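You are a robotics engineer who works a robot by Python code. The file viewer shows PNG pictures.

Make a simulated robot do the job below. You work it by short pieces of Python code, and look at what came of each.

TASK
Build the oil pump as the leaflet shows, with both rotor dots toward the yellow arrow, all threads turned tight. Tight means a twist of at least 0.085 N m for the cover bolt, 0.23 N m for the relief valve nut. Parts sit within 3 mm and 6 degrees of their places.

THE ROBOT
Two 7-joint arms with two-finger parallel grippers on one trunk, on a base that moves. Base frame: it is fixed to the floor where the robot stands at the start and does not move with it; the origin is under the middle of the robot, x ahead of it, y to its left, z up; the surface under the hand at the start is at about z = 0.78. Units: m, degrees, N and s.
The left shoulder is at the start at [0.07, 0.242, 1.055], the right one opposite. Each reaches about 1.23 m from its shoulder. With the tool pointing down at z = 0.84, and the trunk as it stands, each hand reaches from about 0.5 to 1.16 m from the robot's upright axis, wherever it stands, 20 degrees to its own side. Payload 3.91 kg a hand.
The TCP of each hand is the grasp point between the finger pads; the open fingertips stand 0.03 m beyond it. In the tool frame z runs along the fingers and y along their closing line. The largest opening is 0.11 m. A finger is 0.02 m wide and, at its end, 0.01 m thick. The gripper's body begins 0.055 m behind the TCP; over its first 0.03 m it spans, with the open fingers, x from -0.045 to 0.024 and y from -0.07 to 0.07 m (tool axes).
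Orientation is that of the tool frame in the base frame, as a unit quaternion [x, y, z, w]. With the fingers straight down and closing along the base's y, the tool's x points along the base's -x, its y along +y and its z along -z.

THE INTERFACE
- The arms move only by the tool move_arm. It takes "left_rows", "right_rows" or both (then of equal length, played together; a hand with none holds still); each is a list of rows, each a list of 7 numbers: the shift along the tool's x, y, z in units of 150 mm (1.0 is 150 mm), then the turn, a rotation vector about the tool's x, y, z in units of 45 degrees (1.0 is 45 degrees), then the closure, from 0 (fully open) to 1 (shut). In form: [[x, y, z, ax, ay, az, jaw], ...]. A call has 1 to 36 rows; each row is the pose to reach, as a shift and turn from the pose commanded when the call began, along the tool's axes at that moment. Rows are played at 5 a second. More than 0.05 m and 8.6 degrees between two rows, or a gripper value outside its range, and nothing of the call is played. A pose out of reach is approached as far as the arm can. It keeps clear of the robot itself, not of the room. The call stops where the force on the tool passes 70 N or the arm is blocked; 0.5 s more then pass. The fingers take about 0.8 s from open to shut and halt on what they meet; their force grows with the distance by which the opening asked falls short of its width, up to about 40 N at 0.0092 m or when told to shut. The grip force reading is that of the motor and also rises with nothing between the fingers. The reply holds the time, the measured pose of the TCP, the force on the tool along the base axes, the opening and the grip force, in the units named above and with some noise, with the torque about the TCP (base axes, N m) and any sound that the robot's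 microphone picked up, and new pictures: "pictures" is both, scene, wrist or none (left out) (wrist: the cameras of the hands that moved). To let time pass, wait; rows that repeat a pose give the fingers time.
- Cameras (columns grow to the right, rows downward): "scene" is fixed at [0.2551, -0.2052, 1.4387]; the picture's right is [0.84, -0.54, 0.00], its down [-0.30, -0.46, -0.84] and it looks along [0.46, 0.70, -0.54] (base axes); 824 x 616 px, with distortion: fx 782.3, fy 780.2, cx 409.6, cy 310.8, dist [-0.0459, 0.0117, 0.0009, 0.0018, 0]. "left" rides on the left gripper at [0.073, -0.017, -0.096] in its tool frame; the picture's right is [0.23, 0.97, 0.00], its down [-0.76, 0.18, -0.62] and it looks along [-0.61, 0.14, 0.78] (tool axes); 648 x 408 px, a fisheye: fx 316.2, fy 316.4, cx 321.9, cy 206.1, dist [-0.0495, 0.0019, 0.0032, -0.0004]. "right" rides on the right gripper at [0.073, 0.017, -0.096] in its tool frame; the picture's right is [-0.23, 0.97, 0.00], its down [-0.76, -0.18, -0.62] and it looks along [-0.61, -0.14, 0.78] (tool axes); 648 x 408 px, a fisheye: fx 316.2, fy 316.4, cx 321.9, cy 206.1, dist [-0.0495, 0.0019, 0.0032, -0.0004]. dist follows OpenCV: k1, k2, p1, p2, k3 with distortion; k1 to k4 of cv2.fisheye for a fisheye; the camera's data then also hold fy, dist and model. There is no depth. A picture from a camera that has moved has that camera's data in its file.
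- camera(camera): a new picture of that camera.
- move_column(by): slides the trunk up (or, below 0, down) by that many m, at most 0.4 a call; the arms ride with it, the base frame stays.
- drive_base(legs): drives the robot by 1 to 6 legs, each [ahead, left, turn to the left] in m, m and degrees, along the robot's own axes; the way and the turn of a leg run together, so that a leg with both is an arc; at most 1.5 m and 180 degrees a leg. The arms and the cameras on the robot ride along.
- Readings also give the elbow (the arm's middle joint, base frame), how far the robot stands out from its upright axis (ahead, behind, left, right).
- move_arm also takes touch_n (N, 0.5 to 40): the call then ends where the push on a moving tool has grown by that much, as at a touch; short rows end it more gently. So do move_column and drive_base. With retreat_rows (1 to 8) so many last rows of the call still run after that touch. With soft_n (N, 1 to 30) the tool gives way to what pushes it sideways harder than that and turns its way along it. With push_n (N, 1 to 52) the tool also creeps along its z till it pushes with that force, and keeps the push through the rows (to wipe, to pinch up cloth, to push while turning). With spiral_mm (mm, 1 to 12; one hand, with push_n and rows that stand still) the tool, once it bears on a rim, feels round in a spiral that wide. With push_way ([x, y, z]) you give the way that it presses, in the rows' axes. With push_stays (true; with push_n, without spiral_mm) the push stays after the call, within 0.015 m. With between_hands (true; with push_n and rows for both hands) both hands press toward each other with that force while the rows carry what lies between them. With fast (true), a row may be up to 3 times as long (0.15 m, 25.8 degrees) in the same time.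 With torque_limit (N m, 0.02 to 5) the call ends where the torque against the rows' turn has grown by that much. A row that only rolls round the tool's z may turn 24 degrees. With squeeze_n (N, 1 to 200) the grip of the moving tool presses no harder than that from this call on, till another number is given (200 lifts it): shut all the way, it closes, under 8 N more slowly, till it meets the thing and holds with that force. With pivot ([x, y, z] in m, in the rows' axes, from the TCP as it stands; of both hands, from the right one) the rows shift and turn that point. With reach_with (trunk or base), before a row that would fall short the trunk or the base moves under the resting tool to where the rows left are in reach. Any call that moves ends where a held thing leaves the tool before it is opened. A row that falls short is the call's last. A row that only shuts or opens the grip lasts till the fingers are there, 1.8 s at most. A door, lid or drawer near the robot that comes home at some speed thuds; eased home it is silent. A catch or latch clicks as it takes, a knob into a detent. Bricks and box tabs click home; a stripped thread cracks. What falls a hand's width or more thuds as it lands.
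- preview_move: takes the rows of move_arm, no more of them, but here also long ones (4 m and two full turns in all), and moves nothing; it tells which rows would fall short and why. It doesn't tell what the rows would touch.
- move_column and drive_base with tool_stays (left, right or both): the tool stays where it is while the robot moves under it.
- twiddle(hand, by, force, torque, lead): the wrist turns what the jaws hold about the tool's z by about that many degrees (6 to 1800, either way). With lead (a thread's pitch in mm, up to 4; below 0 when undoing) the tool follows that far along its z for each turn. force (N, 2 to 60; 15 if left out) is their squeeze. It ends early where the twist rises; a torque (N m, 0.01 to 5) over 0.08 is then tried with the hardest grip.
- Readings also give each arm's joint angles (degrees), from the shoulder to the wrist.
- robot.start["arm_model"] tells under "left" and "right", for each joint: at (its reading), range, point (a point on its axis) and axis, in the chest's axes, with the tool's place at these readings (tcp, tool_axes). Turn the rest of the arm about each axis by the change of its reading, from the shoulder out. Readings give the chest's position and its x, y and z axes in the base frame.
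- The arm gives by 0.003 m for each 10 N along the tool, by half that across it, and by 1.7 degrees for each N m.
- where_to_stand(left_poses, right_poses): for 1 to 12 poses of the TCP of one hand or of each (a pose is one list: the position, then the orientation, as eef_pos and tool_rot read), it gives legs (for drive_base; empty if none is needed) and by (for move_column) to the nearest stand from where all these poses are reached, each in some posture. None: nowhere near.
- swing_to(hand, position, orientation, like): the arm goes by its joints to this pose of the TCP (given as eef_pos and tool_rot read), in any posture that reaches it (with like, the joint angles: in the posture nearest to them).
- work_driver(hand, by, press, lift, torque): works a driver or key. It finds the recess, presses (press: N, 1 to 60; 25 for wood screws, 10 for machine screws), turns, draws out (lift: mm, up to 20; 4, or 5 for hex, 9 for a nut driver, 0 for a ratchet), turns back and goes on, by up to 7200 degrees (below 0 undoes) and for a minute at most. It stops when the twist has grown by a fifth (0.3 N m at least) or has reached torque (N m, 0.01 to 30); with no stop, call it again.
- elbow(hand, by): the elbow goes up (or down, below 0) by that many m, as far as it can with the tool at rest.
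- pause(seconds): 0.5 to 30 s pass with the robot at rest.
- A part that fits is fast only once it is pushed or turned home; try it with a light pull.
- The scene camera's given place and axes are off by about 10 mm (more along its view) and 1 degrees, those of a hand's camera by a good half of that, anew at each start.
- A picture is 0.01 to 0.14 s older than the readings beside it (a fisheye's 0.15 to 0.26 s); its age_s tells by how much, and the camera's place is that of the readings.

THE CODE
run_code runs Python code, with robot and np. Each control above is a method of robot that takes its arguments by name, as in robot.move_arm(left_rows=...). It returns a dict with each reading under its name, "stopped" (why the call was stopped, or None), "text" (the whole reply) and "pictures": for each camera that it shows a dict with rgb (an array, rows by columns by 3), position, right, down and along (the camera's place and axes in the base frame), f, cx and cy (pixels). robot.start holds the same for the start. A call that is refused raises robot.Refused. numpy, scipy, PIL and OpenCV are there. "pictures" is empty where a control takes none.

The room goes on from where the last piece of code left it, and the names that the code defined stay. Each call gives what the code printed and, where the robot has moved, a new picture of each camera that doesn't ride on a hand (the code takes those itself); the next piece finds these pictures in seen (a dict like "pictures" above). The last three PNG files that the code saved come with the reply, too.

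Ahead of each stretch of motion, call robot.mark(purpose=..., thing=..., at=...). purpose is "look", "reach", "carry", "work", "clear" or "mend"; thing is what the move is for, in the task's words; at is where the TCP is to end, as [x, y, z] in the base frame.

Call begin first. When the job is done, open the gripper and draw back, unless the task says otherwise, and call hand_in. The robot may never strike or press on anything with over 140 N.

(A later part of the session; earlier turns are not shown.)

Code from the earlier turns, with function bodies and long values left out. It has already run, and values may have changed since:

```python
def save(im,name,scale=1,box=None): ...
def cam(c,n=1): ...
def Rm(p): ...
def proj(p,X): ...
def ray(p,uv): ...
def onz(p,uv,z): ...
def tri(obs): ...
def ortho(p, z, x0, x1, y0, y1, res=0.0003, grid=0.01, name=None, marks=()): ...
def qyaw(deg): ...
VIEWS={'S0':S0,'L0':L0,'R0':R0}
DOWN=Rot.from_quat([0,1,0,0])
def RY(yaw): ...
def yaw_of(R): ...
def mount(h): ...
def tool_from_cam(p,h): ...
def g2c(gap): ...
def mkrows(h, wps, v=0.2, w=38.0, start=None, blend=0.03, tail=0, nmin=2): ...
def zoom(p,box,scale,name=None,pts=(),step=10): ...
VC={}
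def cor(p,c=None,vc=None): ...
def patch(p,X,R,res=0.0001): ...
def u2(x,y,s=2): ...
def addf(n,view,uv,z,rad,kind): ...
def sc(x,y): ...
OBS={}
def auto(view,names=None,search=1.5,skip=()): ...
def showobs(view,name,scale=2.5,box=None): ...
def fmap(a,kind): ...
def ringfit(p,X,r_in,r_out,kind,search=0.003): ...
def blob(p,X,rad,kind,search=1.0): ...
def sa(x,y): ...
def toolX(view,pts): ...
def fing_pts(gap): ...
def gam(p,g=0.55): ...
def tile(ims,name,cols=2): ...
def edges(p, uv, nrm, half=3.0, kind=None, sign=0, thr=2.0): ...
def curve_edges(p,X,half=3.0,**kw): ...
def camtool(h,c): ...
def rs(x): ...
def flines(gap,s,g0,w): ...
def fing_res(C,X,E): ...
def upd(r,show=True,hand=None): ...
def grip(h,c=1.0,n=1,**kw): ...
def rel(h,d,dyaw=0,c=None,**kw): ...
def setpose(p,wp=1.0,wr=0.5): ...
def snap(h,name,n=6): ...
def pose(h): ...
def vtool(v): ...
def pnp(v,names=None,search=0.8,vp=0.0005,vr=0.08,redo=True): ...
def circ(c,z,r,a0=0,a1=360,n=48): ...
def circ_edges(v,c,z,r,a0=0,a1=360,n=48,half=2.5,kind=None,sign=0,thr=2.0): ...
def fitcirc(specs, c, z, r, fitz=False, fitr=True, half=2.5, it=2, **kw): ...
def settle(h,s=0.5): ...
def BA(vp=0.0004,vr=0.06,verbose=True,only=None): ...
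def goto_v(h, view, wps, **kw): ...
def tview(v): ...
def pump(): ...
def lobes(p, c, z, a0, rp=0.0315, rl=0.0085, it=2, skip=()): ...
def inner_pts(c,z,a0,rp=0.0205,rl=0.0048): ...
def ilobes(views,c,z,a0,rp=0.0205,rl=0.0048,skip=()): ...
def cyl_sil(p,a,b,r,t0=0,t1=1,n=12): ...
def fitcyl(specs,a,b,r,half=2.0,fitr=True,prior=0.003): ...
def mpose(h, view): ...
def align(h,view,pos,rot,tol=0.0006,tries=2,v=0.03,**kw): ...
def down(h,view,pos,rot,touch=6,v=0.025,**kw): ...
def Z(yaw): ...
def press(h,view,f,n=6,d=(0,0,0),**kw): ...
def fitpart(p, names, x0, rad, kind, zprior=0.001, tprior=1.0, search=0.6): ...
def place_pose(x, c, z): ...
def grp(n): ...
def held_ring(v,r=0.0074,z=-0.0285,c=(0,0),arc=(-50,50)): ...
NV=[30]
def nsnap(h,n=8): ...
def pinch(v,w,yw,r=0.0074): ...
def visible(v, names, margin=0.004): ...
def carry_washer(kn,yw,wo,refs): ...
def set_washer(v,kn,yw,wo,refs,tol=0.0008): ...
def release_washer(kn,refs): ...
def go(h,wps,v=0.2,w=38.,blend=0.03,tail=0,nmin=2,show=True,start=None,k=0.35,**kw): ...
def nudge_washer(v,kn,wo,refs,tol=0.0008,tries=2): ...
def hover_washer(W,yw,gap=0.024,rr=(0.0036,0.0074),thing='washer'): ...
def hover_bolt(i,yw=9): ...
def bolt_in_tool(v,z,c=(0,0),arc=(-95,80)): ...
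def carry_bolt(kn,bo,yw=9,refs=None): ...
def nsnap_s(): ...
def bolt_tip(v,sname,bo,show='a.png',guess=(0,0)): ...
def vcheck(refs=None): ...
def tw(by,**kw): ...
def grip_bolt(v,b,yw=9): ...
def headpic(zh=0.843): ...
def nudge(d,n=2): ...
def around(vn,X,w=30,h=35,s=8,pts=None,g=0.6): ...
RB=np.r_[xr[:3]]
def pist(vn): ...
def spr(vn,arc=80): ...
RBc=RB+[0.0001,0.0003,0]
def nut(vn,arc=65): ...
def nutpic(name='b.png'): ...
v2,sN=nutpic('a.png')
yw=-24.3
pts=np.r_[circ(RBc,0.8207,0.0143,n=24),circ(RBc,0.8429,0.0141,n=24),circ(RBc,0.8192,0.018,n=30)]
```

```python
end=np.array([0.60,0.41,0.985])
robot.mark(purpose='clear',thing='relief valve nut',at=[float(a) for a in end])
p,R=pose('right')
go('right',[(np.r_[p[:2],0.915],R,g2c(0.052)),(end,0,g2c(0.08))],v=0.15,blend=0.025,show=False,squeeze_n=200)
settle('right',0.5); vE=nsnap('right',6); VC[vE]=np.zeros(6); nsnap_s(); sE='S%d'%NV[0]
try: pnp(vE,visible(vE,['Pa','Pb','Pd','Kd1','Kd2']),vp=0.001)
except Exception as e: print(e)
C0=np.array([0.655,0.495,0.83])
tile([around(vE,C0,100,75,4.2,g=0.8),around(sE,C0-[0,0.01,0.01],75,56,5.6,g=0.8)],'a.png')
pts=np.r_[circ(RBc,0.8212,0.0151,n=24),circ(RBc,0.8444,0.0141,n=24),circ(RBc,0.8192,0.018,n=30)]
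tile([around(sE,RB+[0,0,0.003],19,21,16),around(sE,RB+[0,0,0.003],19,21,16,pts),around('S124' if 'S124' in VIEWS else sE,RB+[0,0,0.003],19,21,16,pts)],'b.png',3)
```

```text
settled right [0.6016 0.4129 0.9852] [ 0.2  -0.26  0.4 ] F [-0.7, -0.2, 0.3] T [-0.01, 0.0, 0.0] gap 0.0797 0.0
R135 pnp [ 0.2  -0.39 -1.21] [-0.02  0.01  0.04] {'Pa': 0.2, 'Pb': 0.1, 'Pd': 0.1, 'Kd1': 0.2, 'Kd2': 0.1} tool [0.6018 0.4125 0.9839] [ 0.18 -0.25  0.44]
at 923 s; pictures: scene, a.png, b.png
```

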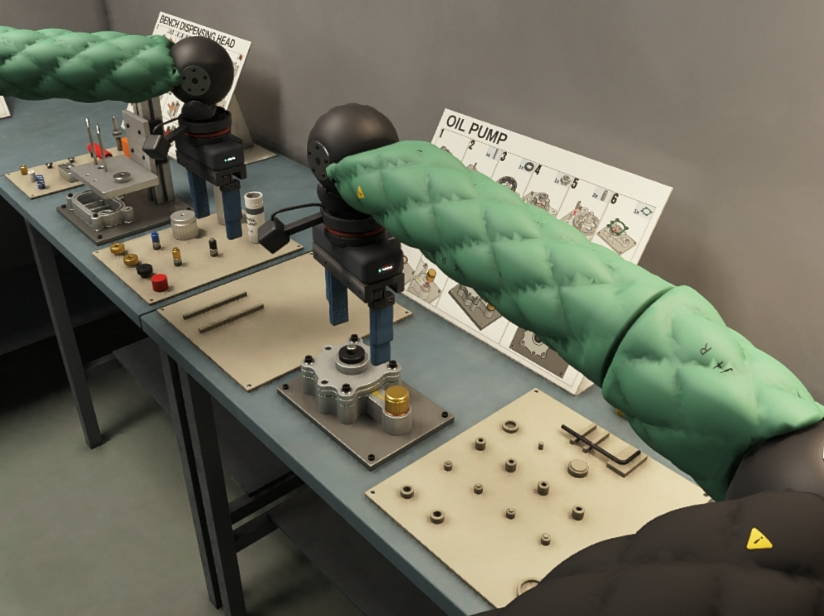

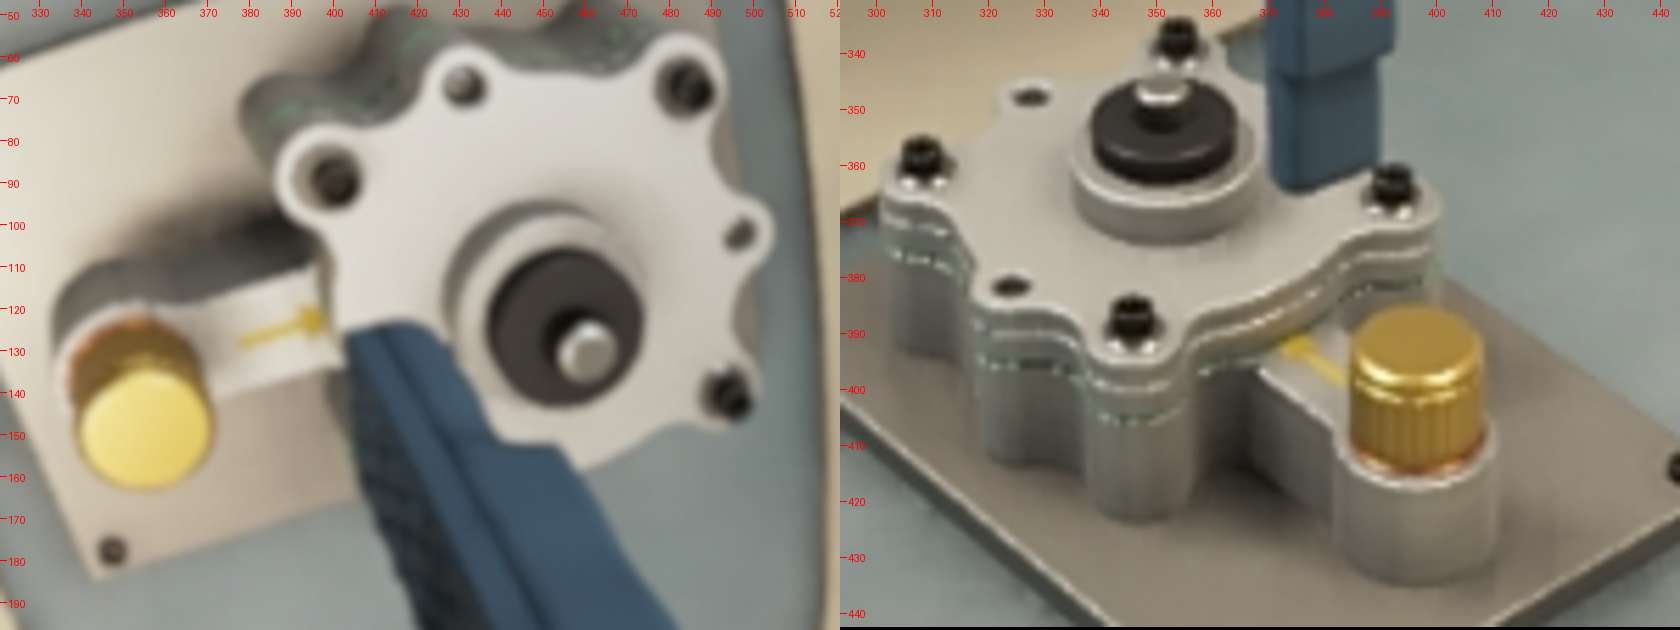

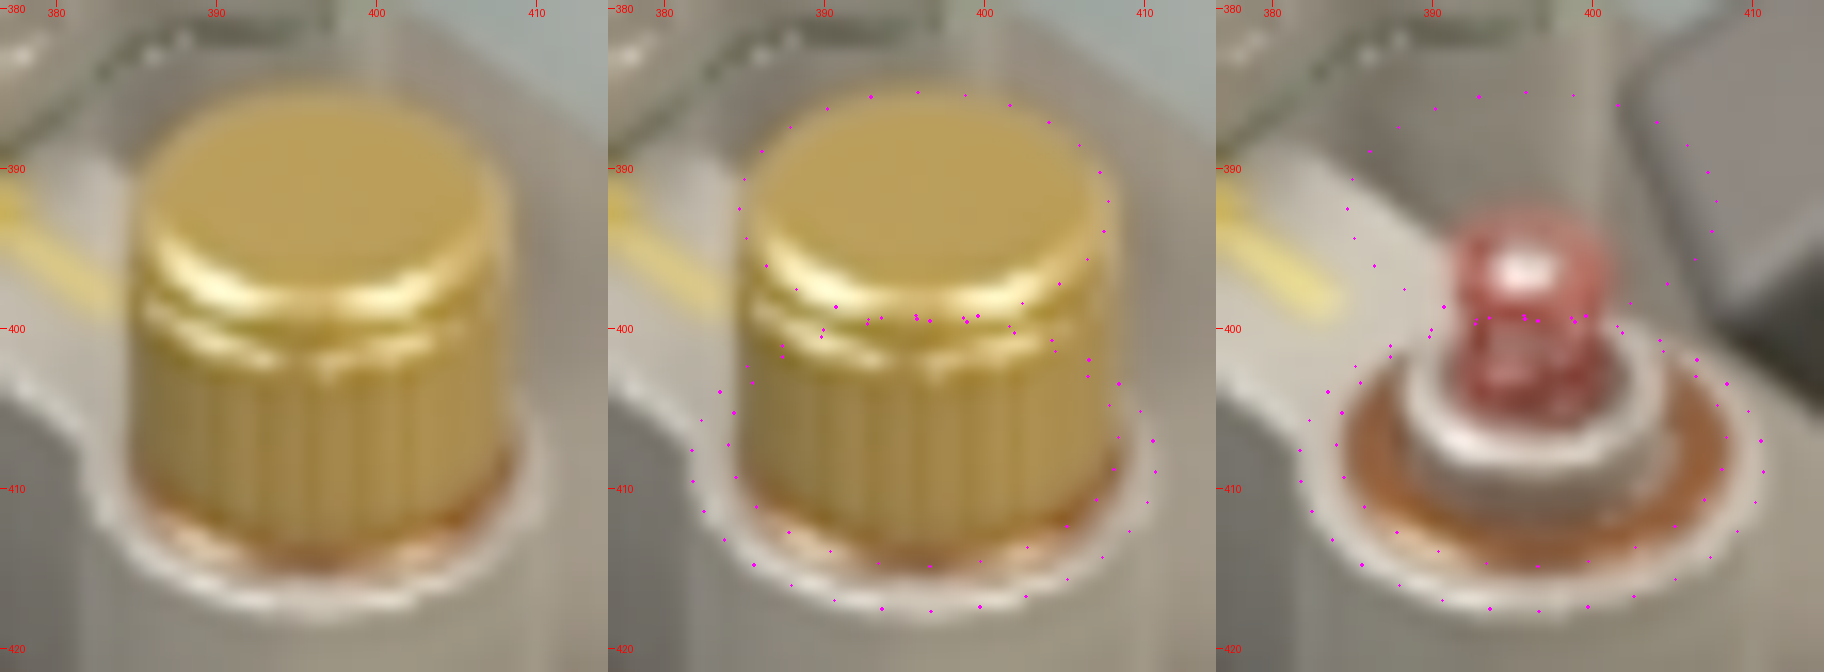

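Request:
hand_in()

```text
Handed in.
```

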